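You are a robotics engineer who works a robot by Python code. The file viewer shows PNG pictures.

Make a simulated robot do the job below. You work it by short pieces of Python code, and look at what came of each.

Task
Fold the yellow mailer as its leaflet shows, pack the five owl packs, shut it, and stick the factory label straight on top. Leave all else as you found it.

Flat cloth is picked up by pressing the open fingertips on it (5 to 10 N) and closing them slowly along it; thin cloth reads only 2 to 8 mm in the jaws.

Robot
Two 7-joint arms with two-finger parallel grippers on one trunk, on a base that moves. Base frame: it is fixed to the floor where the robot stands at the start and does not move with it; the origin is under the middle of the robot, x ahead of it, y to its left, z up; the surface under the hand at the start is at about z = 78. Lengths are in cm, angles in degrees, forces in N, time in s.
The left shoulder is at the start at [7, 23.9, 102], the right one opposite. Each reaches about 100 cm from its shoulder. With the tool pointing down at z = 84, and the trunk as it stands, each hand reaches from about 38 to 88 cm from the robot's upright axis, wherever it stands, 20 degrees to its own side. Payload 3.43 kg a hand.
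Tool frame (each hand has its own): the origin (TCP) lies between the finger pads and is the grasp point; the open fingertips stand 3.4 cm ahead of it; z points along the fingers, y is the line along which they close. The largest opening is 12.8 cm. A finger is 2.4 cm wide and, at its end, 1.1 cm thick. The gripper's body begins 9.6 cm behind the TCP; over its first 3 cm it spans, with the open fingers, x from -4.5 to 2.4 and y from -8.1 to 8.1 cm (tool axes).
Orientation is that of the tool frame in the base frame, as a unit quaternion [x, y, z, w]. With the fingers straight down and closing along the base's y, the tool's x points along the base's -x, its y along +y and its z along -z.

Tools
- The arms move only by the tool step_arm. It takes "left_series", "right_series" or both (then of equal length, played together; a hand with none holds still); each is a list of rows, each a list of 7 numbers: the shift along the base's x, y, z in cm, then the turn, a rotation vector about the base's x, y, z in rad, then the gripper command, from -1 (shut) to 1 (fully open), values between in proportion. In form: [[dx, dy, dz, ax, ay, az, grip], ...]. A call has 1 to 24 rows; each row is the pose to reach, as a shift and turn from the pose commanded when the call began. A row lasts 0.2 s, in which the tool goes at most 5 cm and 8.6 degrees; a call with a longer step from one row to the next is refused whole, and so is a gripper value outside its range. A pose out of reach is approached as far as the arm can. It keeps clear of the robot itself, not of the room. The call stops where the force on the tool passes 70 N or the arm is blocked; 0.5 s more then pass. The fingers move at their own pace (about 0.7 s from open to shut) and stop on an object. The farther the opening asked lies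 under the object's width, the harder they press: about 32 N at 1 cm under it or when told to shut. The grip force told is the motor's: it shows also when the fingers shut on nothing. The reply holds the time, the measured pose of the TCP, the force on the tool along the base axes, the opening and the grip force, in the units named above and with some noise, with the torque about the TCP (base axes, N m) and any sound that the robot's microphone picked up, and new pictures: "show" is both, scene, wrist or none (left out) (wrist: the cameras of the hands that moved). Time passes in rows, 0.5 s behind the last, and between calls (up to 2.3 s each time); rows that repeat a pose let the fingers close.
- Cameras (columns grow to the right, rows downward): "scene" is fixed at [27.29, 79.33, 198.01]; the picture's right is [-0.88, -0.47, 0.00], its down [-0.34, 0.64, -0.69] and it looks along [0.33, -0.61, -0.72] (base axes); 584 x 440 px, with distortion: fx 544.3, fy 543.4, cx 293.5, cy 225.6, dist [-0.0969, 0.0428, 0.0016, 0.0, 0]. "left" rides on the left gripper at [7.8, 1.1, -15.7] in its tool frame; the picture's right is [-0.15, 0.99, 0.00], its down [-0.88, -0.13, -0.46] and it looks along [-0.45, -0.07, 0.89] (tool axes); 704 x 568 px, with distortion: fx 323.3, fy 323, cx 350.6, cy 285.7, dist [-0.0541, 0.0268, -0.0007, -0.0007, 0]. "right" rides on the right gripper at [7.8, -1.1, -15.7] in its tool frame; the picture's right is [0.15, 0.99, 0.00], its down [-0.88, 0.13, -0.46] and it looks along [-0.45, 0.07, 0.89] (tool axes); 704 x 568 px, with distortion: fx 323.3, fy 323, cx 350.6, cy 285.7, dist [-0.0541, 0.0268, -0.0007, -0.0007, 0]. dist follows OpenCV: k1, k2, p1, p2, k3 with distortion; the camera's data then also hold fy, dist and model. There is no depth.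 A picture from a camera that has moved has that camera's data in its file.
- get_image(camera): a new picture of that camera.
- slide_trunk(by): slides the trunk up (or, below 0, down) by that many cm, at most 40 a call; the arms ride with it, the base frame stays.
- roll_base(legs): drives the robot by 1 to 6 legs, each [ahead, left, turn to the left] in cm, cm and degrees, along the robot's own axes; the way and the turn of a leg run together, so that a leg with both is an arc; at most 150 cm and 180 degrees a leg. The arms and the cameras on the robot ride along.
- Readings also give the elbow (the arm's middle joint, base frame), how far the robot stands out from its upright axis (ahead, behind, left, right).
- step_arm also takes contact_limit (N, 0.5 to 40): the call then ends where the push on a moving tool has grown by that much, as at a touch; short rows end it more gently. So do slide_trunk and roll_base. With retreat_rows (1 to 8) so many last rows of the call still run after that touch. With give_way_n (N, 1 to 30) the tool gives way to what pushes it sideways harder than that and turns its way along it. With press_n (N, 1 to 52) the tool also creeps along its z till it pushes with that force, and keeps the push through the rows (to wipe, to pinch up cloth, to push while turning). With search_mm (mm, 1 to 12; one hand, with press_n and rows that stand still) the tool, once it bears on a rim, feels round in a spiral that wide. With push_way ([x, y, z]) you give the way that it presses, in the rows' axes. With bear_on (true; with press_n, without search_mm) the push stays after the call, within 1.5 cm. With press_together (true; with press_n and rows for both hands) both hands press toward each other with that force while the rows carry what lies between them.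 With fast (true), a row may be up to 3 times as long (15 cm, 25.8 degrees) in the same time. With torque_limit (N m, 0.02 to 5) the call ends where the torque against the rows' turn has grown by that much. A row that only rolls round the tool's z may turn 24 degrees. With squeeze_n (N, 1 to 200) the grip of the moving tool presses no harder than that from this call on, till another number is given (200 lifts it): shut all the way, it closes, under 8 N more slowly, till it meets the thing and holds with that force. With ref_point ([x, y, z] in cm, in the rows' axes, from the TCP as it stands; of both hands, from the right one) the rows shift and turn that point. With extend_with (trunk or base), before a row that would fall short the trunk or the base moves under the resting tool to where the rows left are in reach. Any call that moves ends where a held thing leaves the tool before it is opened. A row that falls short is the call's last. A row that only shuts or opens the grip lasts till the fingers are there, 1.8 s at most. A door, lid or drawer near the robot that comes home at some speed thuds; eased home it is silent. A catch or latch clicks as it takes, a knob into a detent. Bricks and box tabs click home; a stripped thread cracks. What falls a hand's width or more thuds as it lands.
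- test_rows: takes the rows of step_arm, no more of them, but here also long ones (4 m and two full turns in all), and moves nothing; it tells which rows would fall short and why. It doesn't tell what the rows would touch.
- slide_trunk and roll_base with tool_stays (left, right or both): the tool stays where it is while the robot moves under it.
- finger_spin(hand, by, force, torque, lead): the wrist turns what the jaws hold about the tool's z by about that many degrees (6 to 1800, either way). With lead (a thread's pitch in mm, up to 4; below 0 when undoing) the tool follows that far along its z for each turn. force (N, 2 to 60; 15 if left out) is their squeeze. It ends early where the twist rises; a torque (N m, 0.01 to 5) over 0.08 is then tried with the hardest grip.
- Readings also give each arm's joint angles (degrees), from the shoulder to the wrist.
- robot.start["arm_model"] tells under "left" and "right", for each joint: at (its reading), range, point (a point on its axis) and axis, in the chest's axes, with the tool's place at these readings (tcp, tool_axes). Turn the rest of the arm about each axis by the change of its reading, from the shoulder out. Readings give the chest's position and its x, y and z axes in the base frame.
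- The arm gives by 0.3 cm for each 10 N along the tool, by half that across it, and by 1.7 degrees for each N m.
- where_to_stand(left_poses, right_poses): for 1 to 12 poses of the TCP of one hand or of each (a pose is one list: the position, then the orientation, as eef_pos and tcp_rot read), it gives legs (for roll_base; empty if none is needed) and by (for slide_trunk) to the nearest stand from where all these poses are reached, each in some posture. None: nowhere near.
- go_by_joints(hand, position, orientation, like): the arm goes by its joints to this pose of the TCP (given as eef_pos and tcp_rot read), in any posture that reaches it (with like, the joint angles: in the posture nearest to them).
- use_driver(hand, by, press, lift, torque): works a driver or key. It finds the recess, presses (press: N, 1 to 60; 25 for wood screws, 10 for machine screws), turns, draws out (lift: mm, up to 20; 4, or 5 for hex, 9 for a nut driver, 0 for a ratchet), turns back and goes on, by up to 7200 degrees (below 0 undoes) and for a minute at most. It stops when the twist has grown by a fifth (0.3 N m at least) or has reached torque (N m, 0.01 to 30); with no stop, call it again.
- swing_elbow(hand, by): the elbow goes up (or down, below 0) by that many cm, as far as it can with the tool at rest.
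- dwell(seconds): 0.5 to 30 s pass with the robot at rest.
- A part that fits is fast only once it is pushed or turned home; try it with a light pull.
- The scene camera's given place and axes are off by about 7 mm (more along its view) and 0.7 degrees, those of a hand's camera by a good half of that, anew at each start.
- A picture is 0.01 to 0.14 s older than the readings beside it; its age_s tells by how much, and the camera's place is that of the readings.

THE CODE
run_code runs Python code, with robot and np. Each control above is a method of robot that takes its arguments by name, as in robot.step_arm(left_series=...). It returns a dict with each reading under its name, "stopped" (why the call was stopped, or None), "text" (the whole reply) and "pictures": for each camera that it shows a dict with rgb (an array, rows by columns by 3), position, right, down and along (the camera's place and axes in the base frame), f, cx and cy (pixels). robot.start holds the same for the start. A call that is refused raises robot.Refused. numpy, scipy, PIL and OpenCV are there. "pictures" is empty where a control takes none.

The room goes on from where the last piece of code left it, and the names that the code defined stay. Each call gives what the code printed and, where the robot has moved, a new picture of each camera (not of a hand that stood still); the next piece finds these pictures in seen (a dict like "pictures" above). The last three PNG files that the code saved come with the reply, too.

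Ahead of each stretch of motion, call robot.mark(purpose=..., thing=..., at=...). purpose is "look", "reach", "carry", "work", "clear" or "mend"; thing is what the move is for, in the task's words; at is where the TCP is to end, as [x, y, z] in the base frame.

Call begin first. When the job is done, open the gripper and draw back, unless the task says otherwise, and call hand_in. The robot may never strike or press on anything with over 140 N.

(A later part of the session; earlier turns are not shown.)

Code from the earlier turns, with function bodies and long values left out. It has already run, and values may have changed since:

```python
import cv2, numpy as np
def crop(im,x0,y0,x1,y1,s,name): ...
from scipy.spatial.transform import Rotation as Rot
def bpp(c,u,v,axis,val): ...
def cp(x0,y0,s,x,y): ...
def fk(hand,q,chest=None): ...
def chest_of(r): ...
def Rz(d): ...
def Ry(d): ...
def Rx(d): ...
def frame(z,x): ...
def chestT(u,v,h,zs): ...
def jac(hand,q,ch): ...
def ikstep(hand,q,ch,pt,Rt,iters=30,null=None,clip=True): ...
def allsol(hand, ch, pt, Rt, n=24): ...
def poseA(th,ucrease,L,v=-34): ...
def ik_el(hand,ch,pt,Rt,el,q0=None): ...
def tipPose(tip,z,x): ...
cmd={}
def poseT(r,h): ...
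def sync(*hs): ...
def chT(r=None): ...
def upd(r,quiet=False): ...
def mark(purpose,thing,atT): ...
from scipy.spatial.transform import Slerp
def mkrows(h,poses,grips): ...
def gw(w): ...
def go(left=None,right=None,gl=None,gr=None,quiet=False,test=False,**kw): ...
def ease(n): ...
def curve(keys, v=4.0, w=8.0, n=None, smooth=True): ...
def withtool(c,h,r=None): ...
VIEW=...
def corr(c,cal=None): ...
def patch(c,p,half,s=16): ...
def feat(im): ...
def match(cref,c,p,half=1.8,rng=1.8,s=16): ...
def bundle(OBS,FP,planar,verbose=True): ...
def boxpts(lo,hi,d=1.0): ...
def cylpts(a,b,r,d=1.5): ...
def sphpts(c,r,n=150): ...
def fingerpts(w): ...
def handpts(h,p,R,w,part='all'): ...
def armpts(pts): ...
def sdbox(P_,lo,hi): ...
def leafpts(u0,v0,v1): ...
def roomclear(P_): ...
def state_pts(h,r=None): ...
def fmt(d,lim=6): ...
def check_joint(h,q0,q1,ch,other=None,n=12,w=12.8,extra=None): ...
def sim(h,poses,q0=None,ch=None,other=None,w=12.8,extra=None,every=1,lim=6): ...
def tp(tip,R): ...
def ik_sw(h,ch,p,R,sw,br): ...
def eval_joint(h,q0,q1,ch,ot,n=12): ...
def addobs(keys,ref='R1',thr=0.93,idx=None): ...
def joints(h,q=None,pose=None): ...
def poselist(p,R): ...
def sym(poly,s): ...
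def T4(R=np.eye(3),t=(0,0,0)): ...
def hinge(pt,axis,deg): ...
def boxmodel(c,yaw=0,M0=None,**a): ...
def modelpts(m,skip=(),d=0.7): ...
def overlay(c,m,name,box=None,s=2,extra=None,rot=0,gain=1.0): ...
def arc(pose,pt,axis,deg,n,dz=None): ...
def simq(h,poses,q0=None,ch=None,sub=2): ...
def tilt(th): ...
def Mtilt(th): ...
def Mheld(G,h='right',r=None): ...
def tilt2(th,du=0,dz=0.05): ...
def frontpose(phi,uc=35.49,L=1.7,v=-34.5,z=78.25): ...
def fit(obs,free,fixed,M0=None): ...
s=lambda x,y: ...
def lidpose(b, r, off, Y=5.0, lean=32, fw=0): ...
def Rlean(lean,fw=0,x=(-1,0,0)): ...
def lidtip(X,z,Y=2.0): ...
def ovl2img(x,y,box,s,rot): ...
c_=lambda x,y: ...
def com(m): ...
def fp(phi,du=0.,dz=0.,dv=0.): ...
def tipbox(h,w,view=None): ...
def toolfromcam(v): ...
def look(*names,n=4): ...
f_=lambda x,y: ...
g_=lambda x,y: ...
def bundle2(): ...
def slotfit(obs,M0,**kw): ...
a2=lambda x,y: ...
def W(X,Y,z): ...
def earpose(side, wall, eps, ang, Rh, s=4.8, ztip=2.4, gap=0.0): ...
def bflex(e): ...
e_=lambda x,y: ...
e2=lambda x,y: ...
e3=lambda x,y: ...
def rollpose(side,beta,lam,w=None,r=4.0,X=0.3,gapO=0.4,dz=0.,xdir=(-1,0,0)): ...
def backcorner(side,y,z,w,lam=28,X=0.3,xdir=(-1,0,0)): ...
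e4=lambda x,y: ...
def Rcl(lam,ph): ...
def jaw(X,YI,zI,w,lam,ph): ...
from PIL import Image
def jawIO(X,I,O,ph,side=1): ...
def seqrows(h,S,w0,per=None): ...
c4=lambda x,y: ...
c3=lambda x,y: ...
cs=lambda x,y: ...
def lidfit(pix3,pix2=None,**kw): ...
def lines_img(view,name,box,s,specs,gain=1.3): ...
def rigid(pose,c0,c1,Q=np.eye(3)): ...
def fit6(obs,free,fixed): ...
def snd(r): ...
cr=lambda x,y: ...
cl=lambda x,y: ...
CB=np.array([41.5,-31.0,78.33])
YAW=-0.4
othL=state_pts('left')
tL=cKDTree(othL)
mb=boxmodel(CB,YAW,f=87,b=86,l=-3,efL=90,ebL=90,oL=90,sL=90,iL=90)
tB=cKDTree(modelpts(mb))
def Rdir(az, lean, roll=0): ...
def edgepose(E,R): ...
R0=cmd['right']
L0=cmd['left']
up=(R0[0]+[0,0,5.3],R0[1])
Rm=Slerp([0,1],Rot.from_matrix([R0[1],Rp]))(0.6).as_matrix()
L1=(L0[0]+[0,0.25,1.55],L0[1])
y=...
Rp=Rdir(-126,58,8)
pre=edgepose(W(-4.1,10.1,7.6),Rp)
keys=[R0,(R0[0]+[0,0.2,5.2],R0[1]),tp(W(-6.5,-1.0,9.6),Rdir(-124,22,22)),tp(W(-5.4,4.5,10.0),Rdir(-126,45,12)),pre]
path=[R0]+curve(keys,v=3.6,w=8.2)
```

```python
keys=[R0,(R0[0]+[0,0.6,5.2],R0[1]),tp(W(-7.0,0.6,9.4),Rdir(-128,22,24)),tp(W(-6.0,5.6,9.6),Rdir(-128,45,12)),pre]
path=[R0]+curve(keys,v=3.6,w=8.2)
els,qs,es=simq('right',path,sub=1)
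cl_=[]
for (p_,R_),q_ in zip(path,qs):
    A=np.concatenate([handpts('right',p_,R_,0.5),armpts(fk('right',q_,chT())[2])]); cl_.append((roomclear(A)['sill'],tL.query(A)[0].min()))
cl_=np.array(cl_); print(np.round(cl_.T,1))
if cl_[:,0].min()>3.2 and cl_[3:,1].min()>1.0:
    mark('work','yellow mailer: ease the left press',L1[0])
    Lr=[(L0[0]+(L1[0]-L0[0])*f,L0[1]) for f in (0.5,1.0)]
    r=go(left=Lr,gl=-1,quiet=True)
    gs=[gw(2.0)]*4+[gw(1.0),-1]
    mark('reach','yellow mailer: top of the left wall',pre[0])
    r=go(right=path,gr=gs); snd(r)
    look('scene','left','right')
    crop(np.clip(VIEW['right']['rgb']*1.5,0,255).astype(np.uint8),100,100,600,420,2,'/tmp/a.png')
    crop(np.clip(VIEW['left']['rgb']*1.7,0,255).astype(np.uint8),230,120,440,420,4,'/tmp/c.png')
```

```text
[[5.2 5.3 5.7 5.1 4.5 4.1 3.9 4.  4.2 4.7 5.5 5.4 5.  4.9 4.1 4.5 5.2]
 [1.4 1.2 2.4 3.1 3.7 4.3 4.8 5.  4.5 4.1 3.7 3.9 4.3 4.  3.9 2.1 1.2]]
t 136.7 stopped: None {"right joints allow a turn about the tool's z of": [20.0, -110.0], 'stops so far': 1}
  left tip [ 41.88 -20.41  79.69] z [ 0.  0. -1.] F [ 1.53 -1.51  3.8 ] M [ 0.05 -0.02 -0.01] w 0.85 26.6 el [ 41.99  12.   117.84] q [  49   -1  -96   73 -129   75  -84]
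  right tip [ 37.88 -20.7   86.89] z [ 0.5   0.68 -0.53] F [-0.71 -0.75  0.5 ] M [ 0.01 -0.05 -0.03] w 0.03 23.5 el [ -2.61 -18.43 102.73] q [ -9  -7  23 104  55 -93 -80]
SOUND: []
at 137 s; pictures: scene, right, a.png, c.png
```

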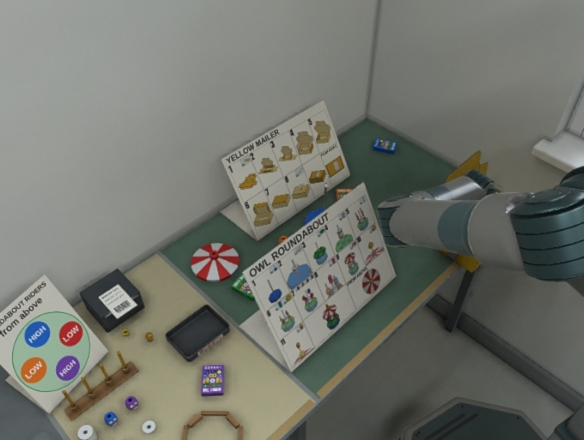

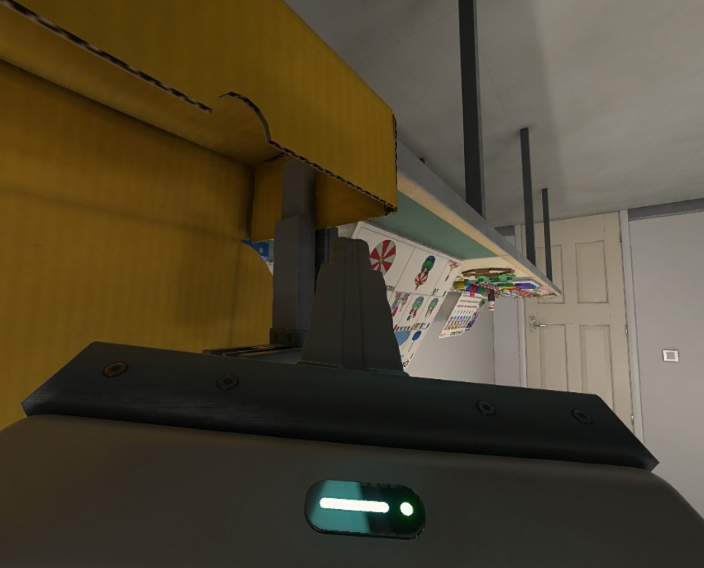

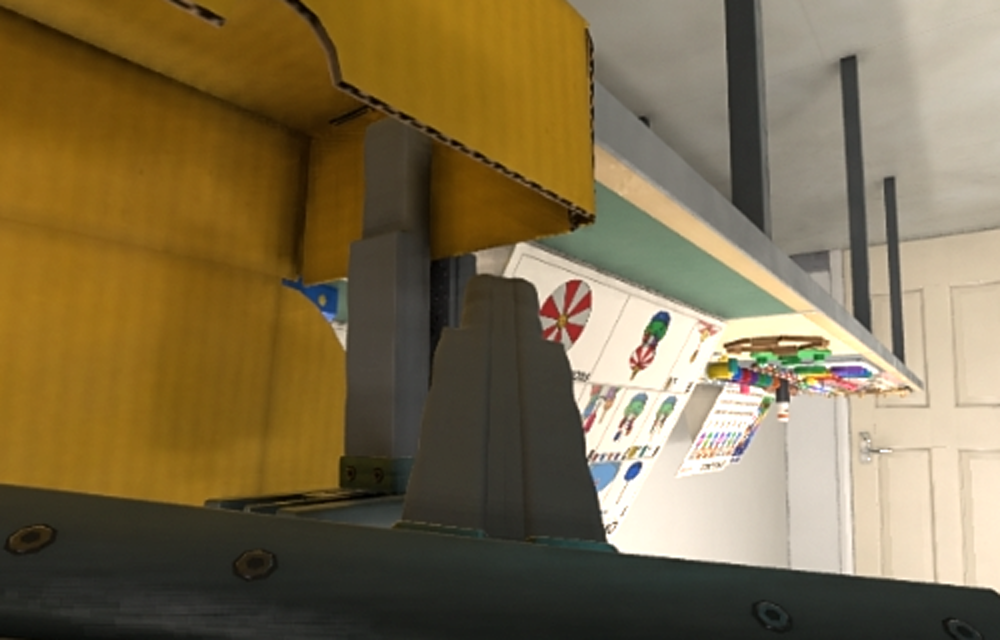

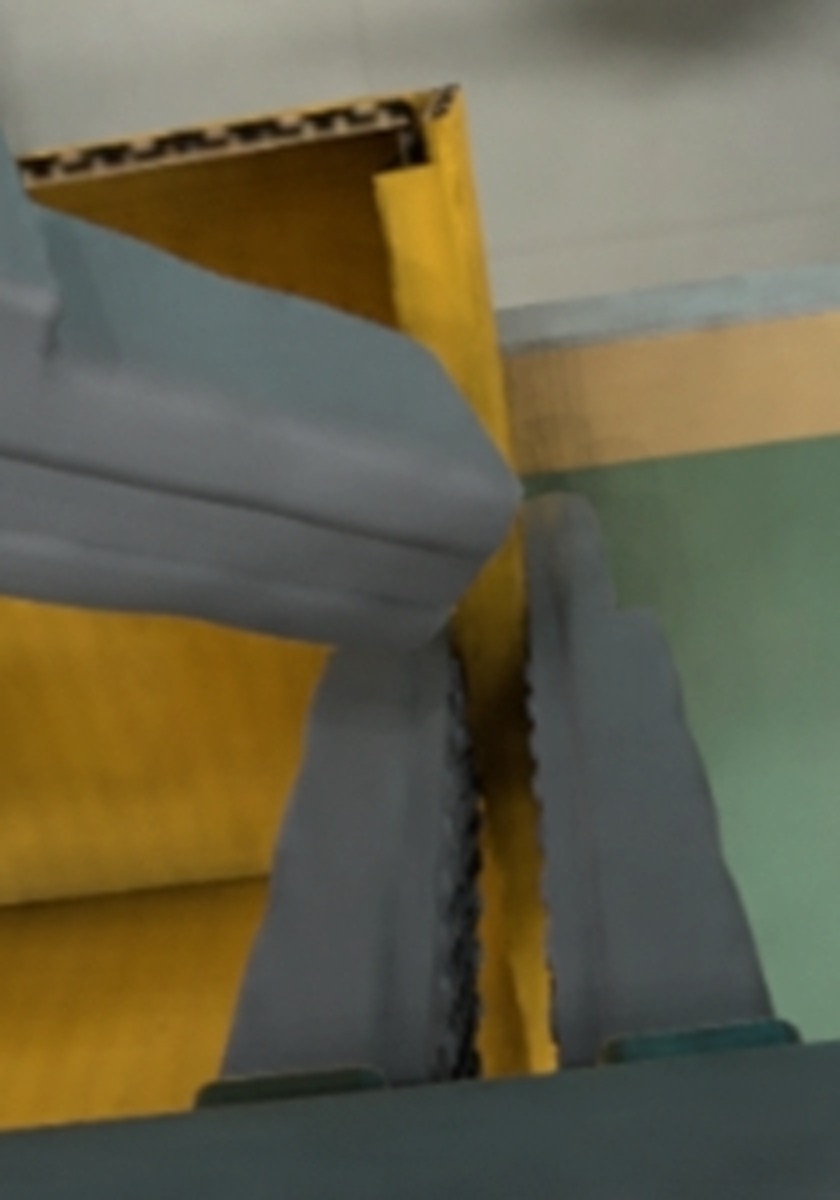

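```python
look('right',n=10)
im=np.clip(VIEW['right']['rgb']*2.3,0,255).astype(np.uint8)
crop(im,235,135,305,190,14,'/tmp/a.png')
mb=boxmodel(CB,YAW,f=87,b=86,l=-3,efL=90,ebL=90,oL=90,sL=90,iL=90)
overlay(VIEW['right'],mb,'/tmp/b.png',box=(220,100,420,260),s=5,gain=2.0)
crop(np.rot90(VIEW['right']['rgb'][240:350,430:570],2).copy(),0,0,140,110,8,'/tmp/c.png')
```

```text
at 137 s; pictures: a.png, b.png, c.png
```

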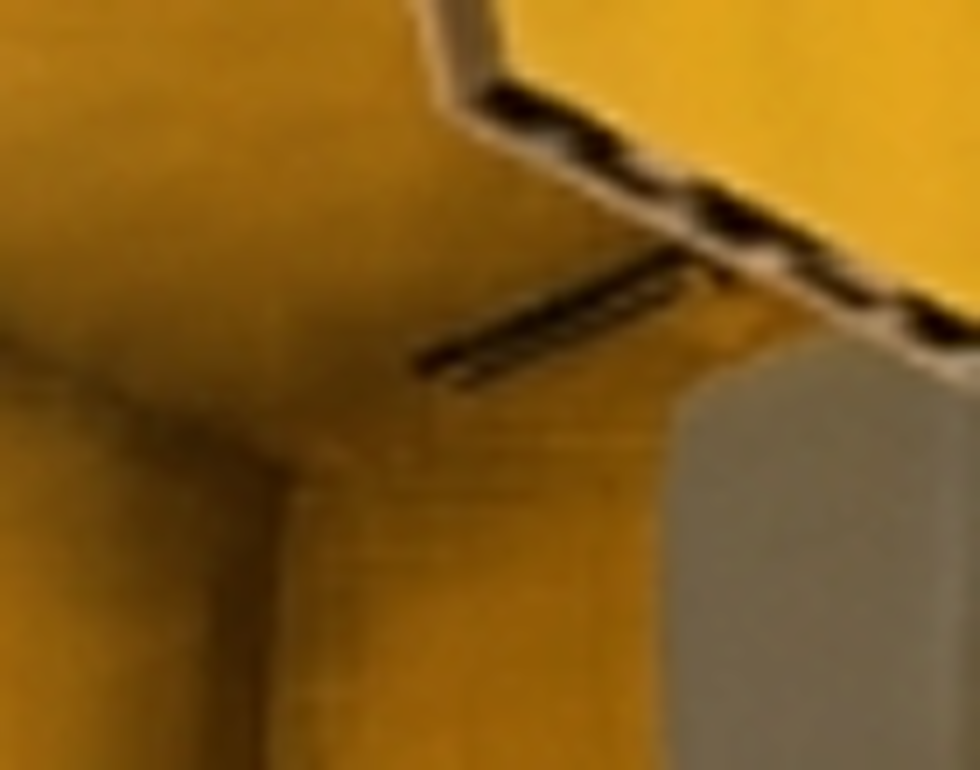

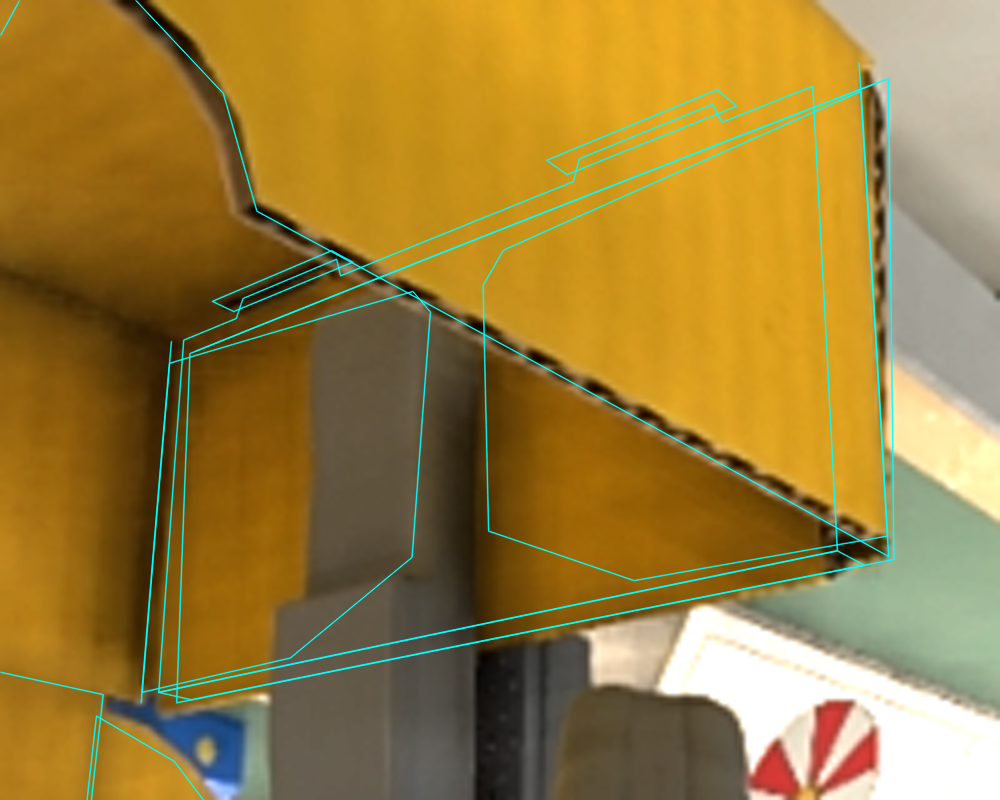

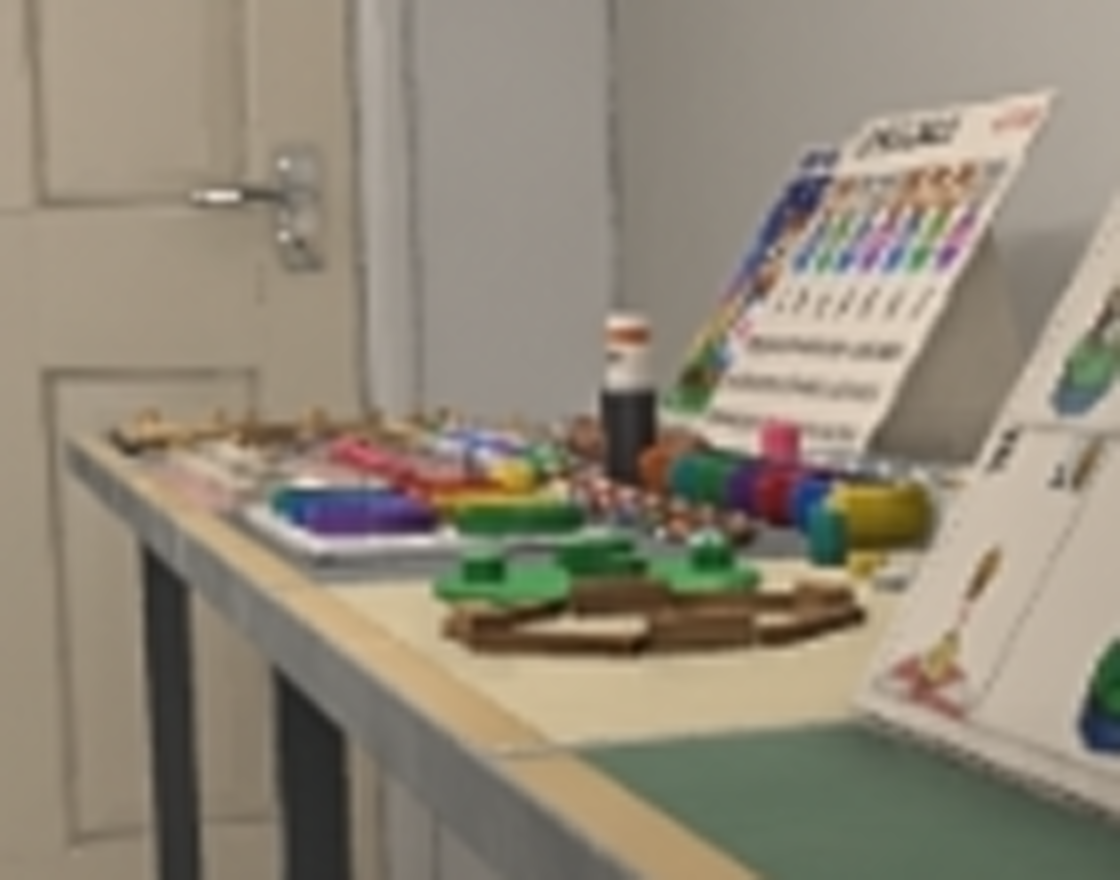

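```python
P0=cmd['right']
rows=[(P0[0]+[0.05,dv_,-dz_],P0[1]) for dv_,dz_ in ((0.3,0.5),(0.35,1.0),(0.35,1.4),(0.35,1.8),(0.35,2.1),(0.35,2.4),(0.35,2.7))]
mark('work','yellow mailer: press the left tabs home',rows[-1][0])
r=go(right=rows,left=[cmd['left']],gl=-1,gr=-1,squeeze_n=13,contact_limit=30); snd(r)
look('scene','left','right')
im=np.clip(VIEW['right']['rgb']*2.3,0,255).astype(np.uint8)
crop(im,220,100,420,300,5,'/tmp/a.png')
crop(np.clip(VIEW['left']['rgb']*1.7,0,255).astype(np.uint8),230,120,440,420,4,'/tmp/c.png')
```

```text
t 138.8 stopped: stopped in row 7 (right hand): the force on the tool changed by as much as was asked; the commanded pose now lies on the row's line, as far along as the tool got {"left joints allow a turn about the tool's z of": [100.0, -280.0], "right joints allow a turn about the tool's z of": [20.0, -100.0], 'stops so far': 1, 'stopped in row 7 (right hand)': "the force on the tool changed by as much as was asked; the commanded pose now lies on the row's line, as far along as the tool got"}
  left tip [ 41.74 -20.43  79.67] z [ 0.   -0.01 -1.  ] F [-1.04  0.3   2.  ] M [-0.04  0.11 -0.04] w 0.86 14.1 el [ 41.95  11.78 117.17] q [  49   -1  -96   73 -129   75  -84]
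  right tip [ 38.25 -20.39  85.59] z [ 0.51  0.68 -0.52] F [ 0.06 -3.86  4.6 ] M [ 0.   -0.04 -0.04] w 0.03 23.8 el [ -2.45 -18.58 102.81] q [ -9  -6  22 101  56 -91 -82]
  synced left 
  synced right 
SOUND: ["stopped in row 7 (right hand): the force on the tool changed by as much as was asked; the commanded pose now lies on the row's line, as far along as the tool got"]
at 139 s; pictures: scene, right, a.png, c.png
```

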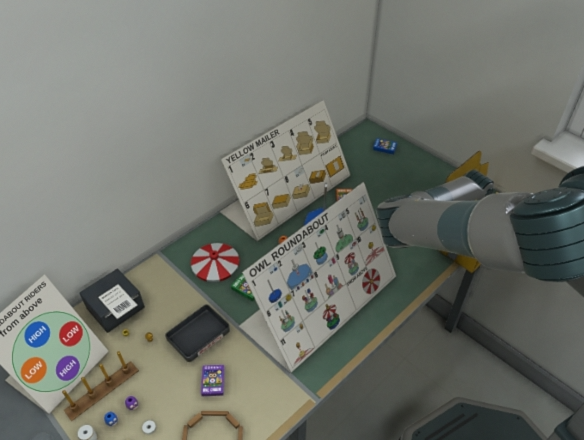

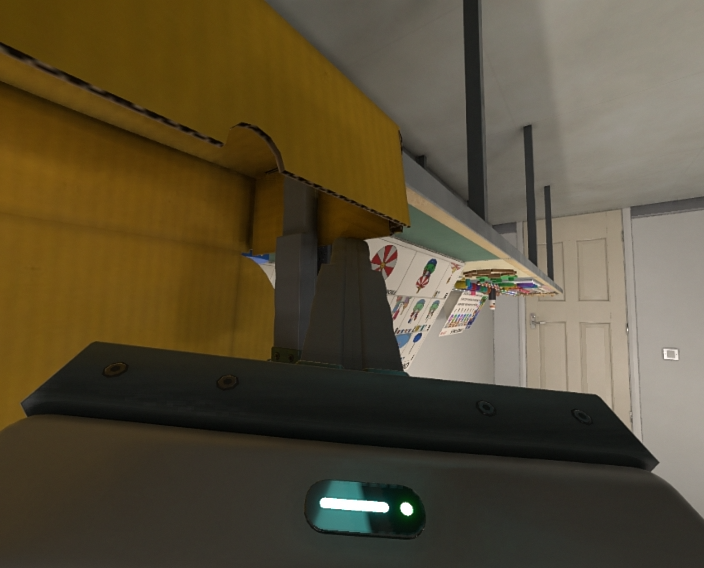

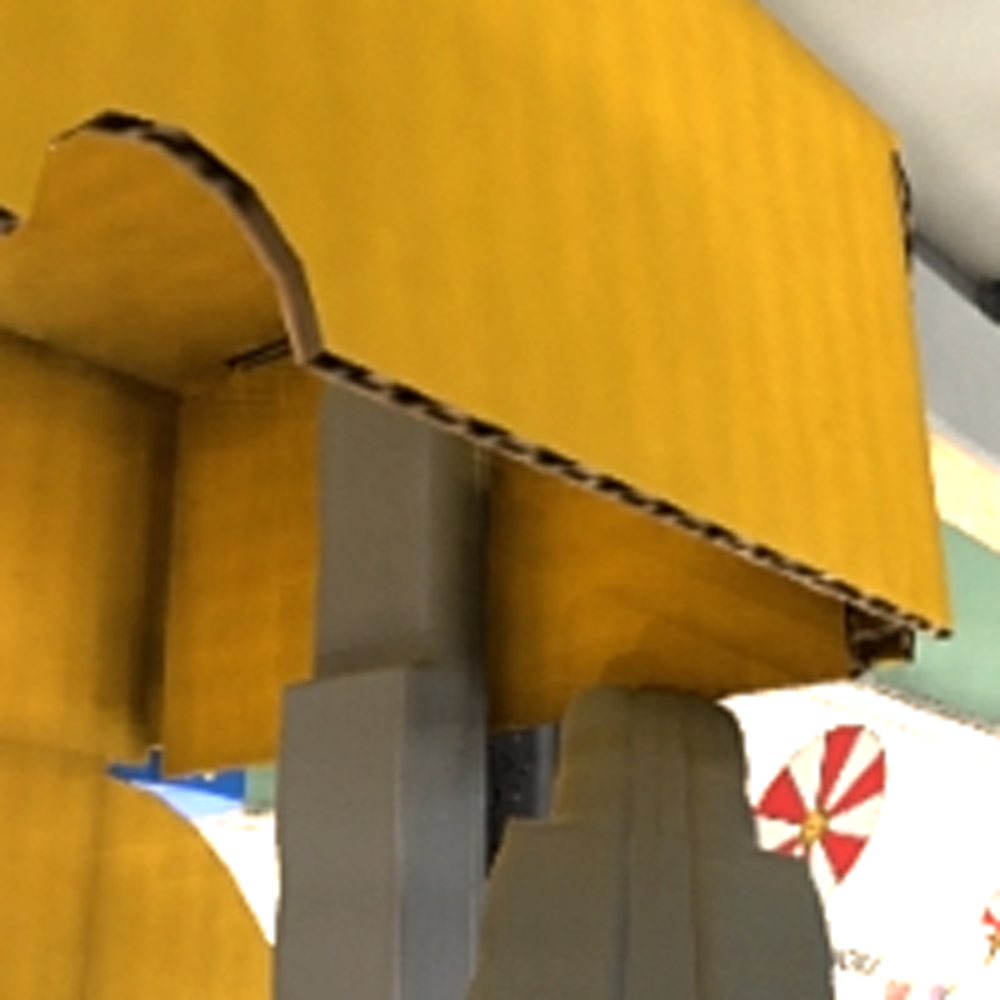

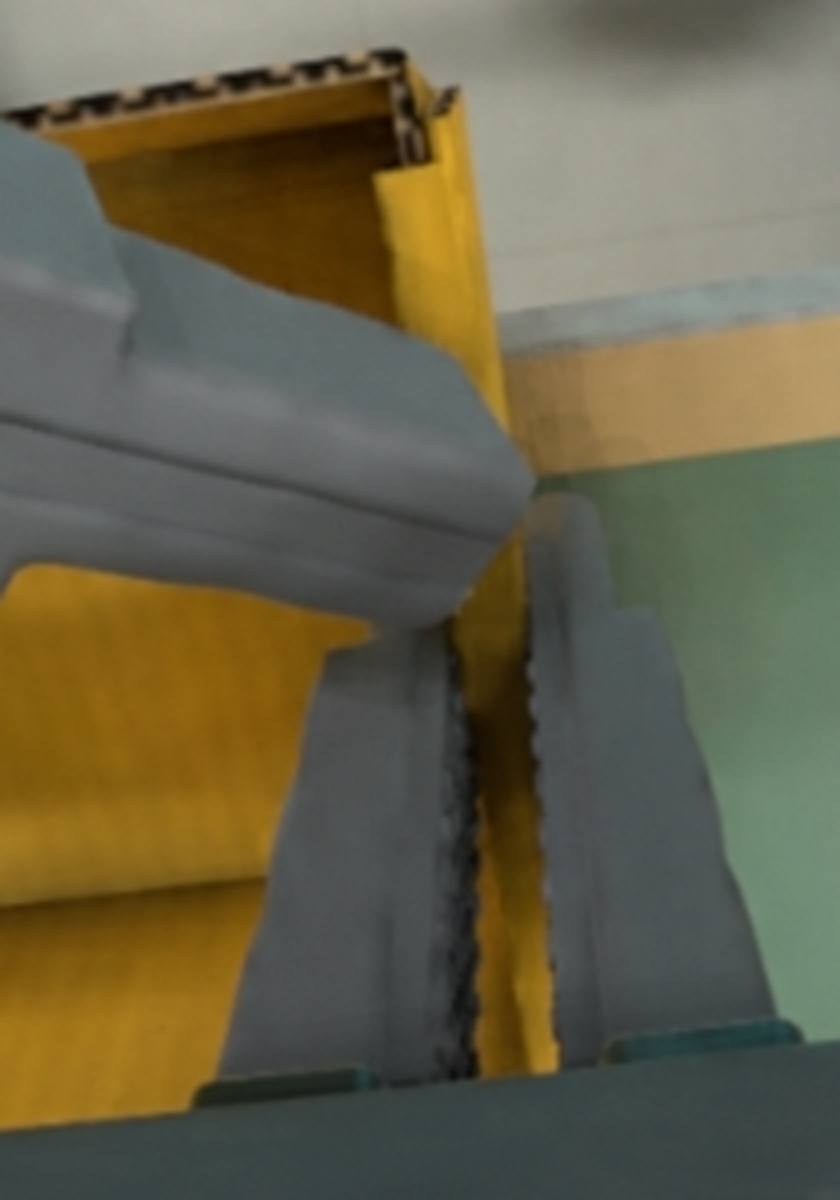

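```python
look('right','left',n=14)
im=np.clip(VIEW['right']['rgb']*2.3,0,255).astype(np.uint8)
def zoom(im,x0,y0,x1,y1,s,name,rot=0,sharp=1.0):
    c=cv2.resize(im[y0:y1,x0:x1],None,fx=s,fy=s,interpolation=cv2.INTER_LANCZOS4).astype(np.float32)
    c=c+sharp*(c-cv2.GaussianBlur(c,(0,0),s*1.0))
    Image.fromarray(np.rot90(np.clip(c,0,255).astype(np.uint8),rot)).save(name)
zoom(im,372,208,420,248,22,'/tmp/a.png',2)
zoom(im,236,155,296,265,10,'/tmp/b.png',2)
zoom(np.clip(VIEW['left']['rgb']*1.8,0,255).astype(np.uint8),310,125,360,185,18,'/tmp/c.png')
```

```text
at 139 s; pictures: a.png, b.png, c.png
```

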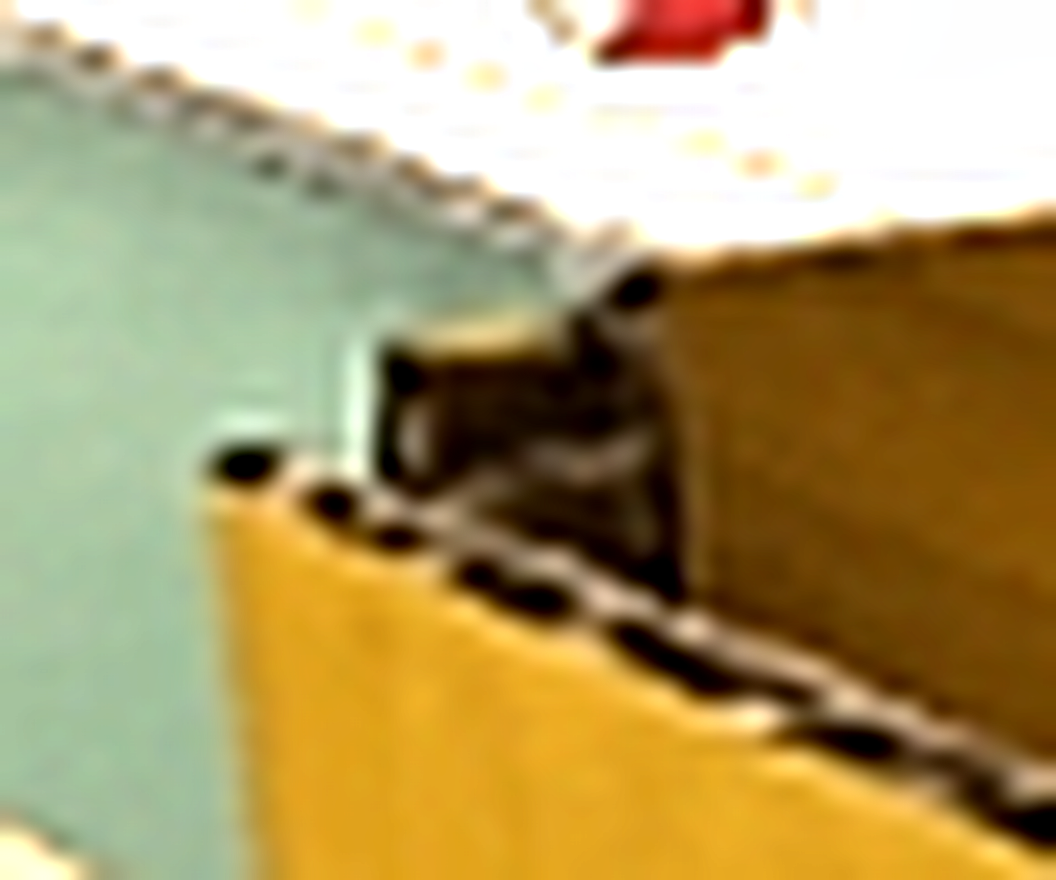

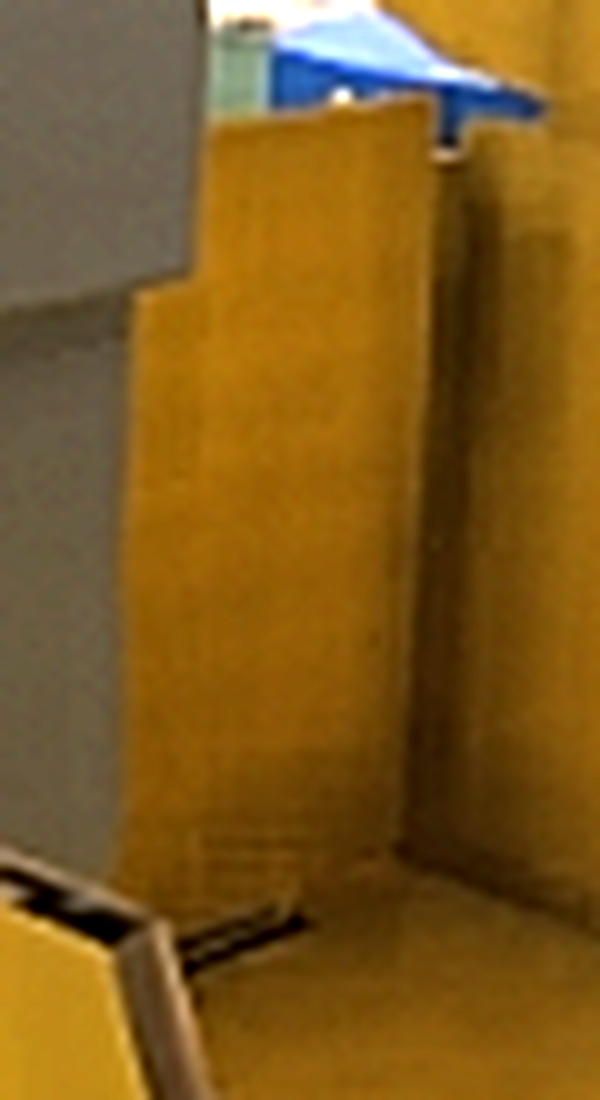

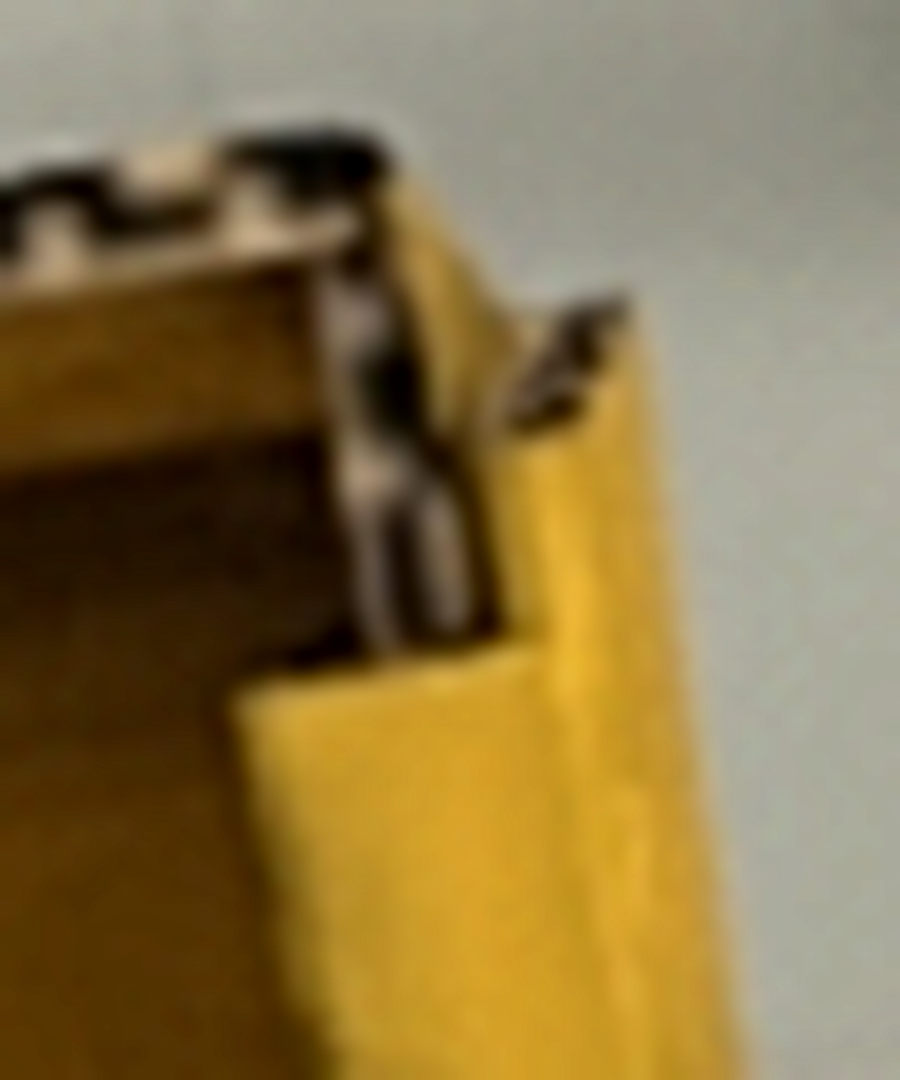

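```python
P0=cmd['right']; L0=cmd['left']
rows=[(P0[0]+[0,0,-dz_],P0[1]) for dz_ in (0.25,0.3,0.3,0.3,0.55,0.8,1.0,1.0)]
Lr=[(L0[0]+[0,dv_,0],L0[1]) for dv_ in (0,-0.1,-0.15)]
mark('work','yellow mailer: press the left tabs home',rows[-1][0])
r=go(right=rows,left=Lr,gl=[-1,gw(1.2)],gr=-1,squeeze_n=200); snd(r)
look('scene','left','right',n=8)
im=np.clip(VIEW['right']['rgb']*2.3,0,255).astype(np.uint8)
zoom(im,366,205,420,250,20,'/tmp/a.png',2)
zoom(im,236,155,296,265,10,'/tmp/b.png',2)
crop(np.clip(VIEW['left']['rgb']*1.7,0,255).astype(np.uint8),230,110,440,410,4,'/tmp/c.png')
```

```text
t 141.0 stopped: None {"left joints allow a turn about the tool's z of": [100.0, -280.0], "right joints allow a turn about the tool's z of": [20.0, -100.0], 'stops so far': 1}
  left tip [ 41.82 -20.57  79.81] z [ 0.01 -0.01 -1.  ] F [0.14 0.57 0.  ] M [-0.04  0.02 -0.01] w 1.18 1.2 el [ 41.93  11.99 117.47] q [  49   -1  -96   73 -129   75  -85]
  right tip [ 38.   -20.42  85.52] z [ 0.51  0.69 -0.51] F [-3.07 -3.9  28.  ] M [ 0.51 -0.15  0.06] w 0.03 23.8 el [ -2.61 -18.86 102.65] q [ -9  -6  22 100  57 -90 -83]
SOUND: []
at 141 s; pictures: scene, left, a.png, b.png, c.png
```

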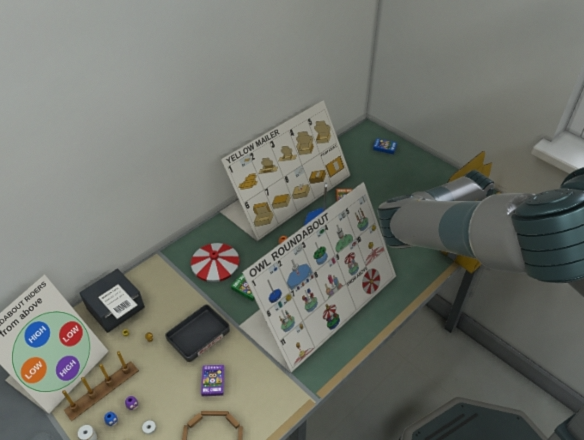

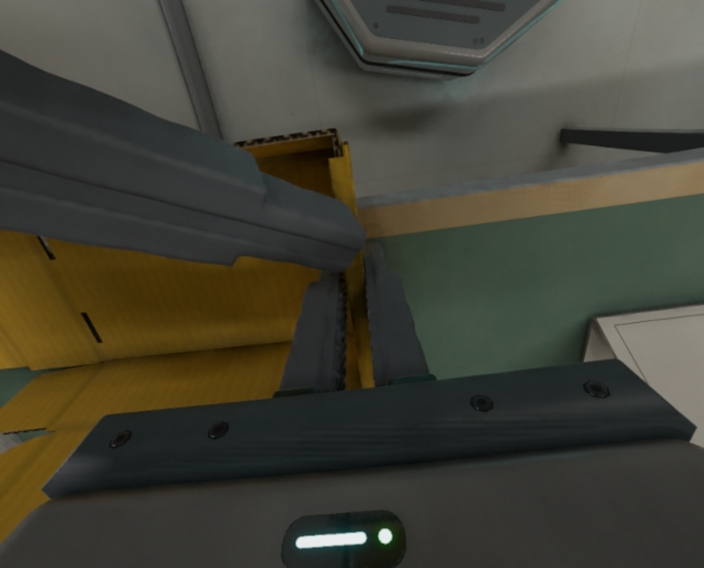

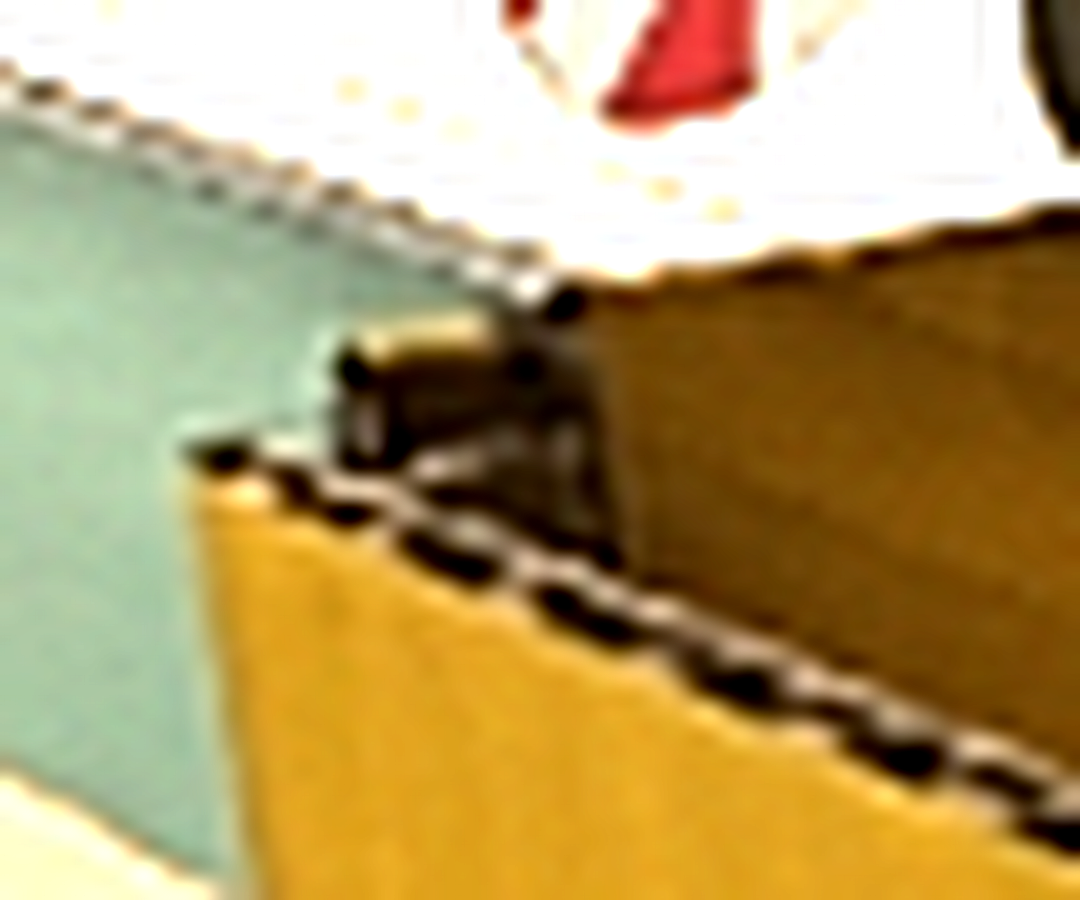

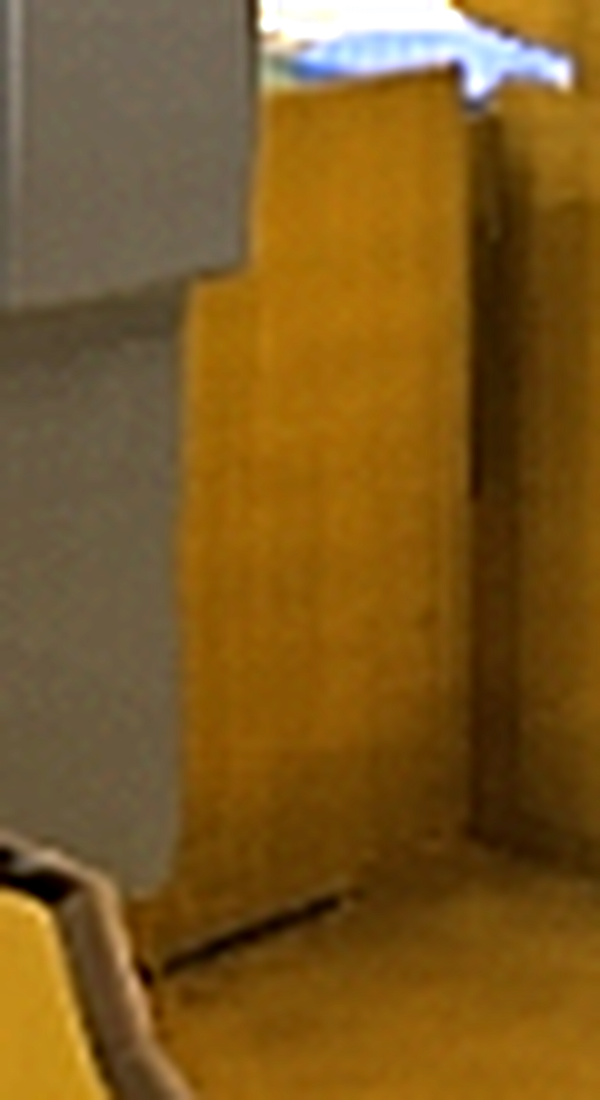

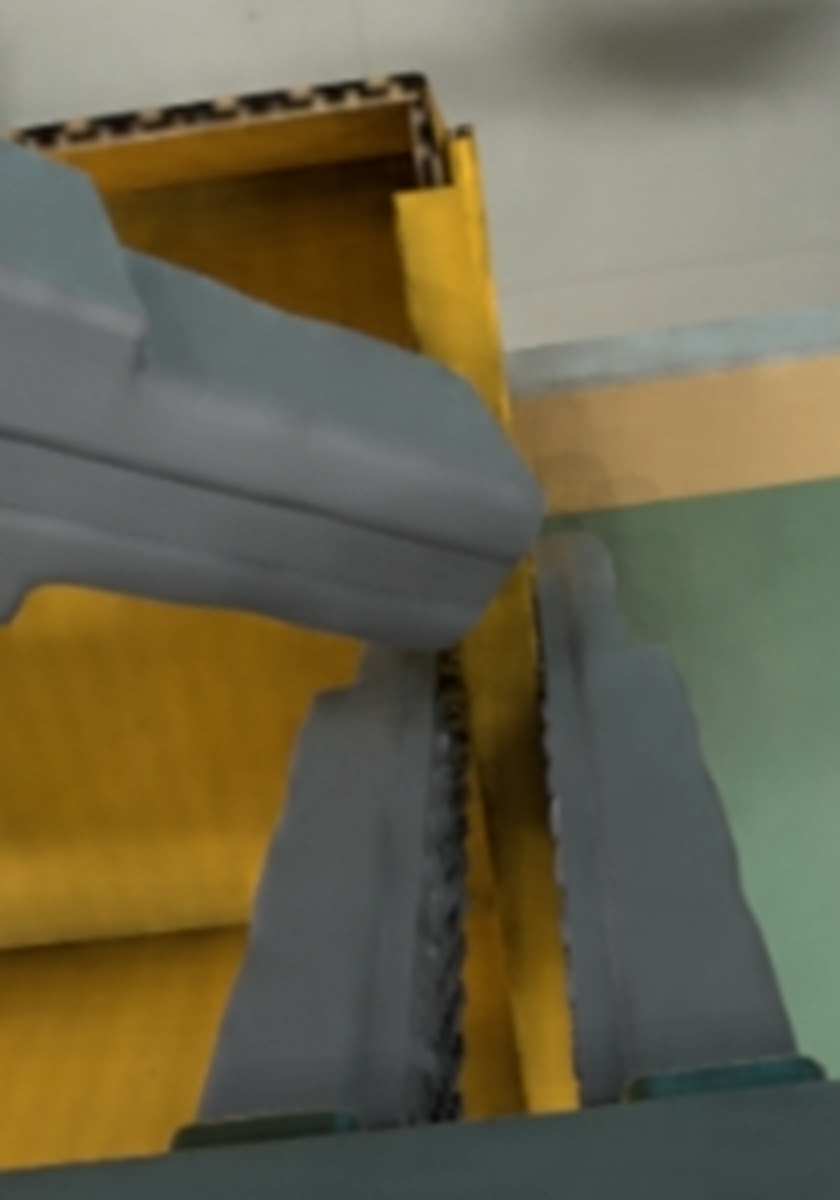

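```python
L0=cmd['left']
Lr=[(L0[0]+[0,dv_,0],L0[1]) for dv_ in (0.03,0.06,0.09,0.1)]
mark('work','yellow mailer: press the left tabs home',Lr[-1][0])
r=go(left=Lr,gl=[gw(0.85),gw(0.85),gw(0.5),gw(0.5)]); snd(r)
look('scene','left','right',n=8)
im=np.clip(VIEW['right']['rgb']*2.3,0,255).astype(np.uint8)
zoom(im,366,205,420,250,20,'/tmp/a.png',2)
zoom(im,236,155,296,265,10,'/tmp/b.png',2)
crop(np.clip(VIEW['left']['rgb']*1.7,0,255).astype(np.uint8),230,110,440,410,4,'/tmp/c.png')
```

```text
t 142.4 stopped: None {"left joints allow a turn about the tool's z of": [100.0, -280.0], 'stops so far': 1}
  left tip [ 41.8  -20.41  79.76] z [ 0. -0. -1.] F [-0.08  2.91 -0.3 ] M [-0.03 -0.02 -0.19] w 0.89 18.3 el [ 41.87  11.95 117.23] q [  49   -1  -96   73 -129   75  -85]
  right tip [ 38.23 -20.41  85.58] z [ 0.51  0.69 -0.51] F [-4.36 -5.78 24.9 ] M [ 0.42 -0.15  0.07] w 0.03 24.3 el [ -2.61 -18.86 102.65] q [ -9  -6  22 100  57 -90 -83]
SOUND: []
at 142 s; pictures: scene, left, a.png, b.png, c.png
```

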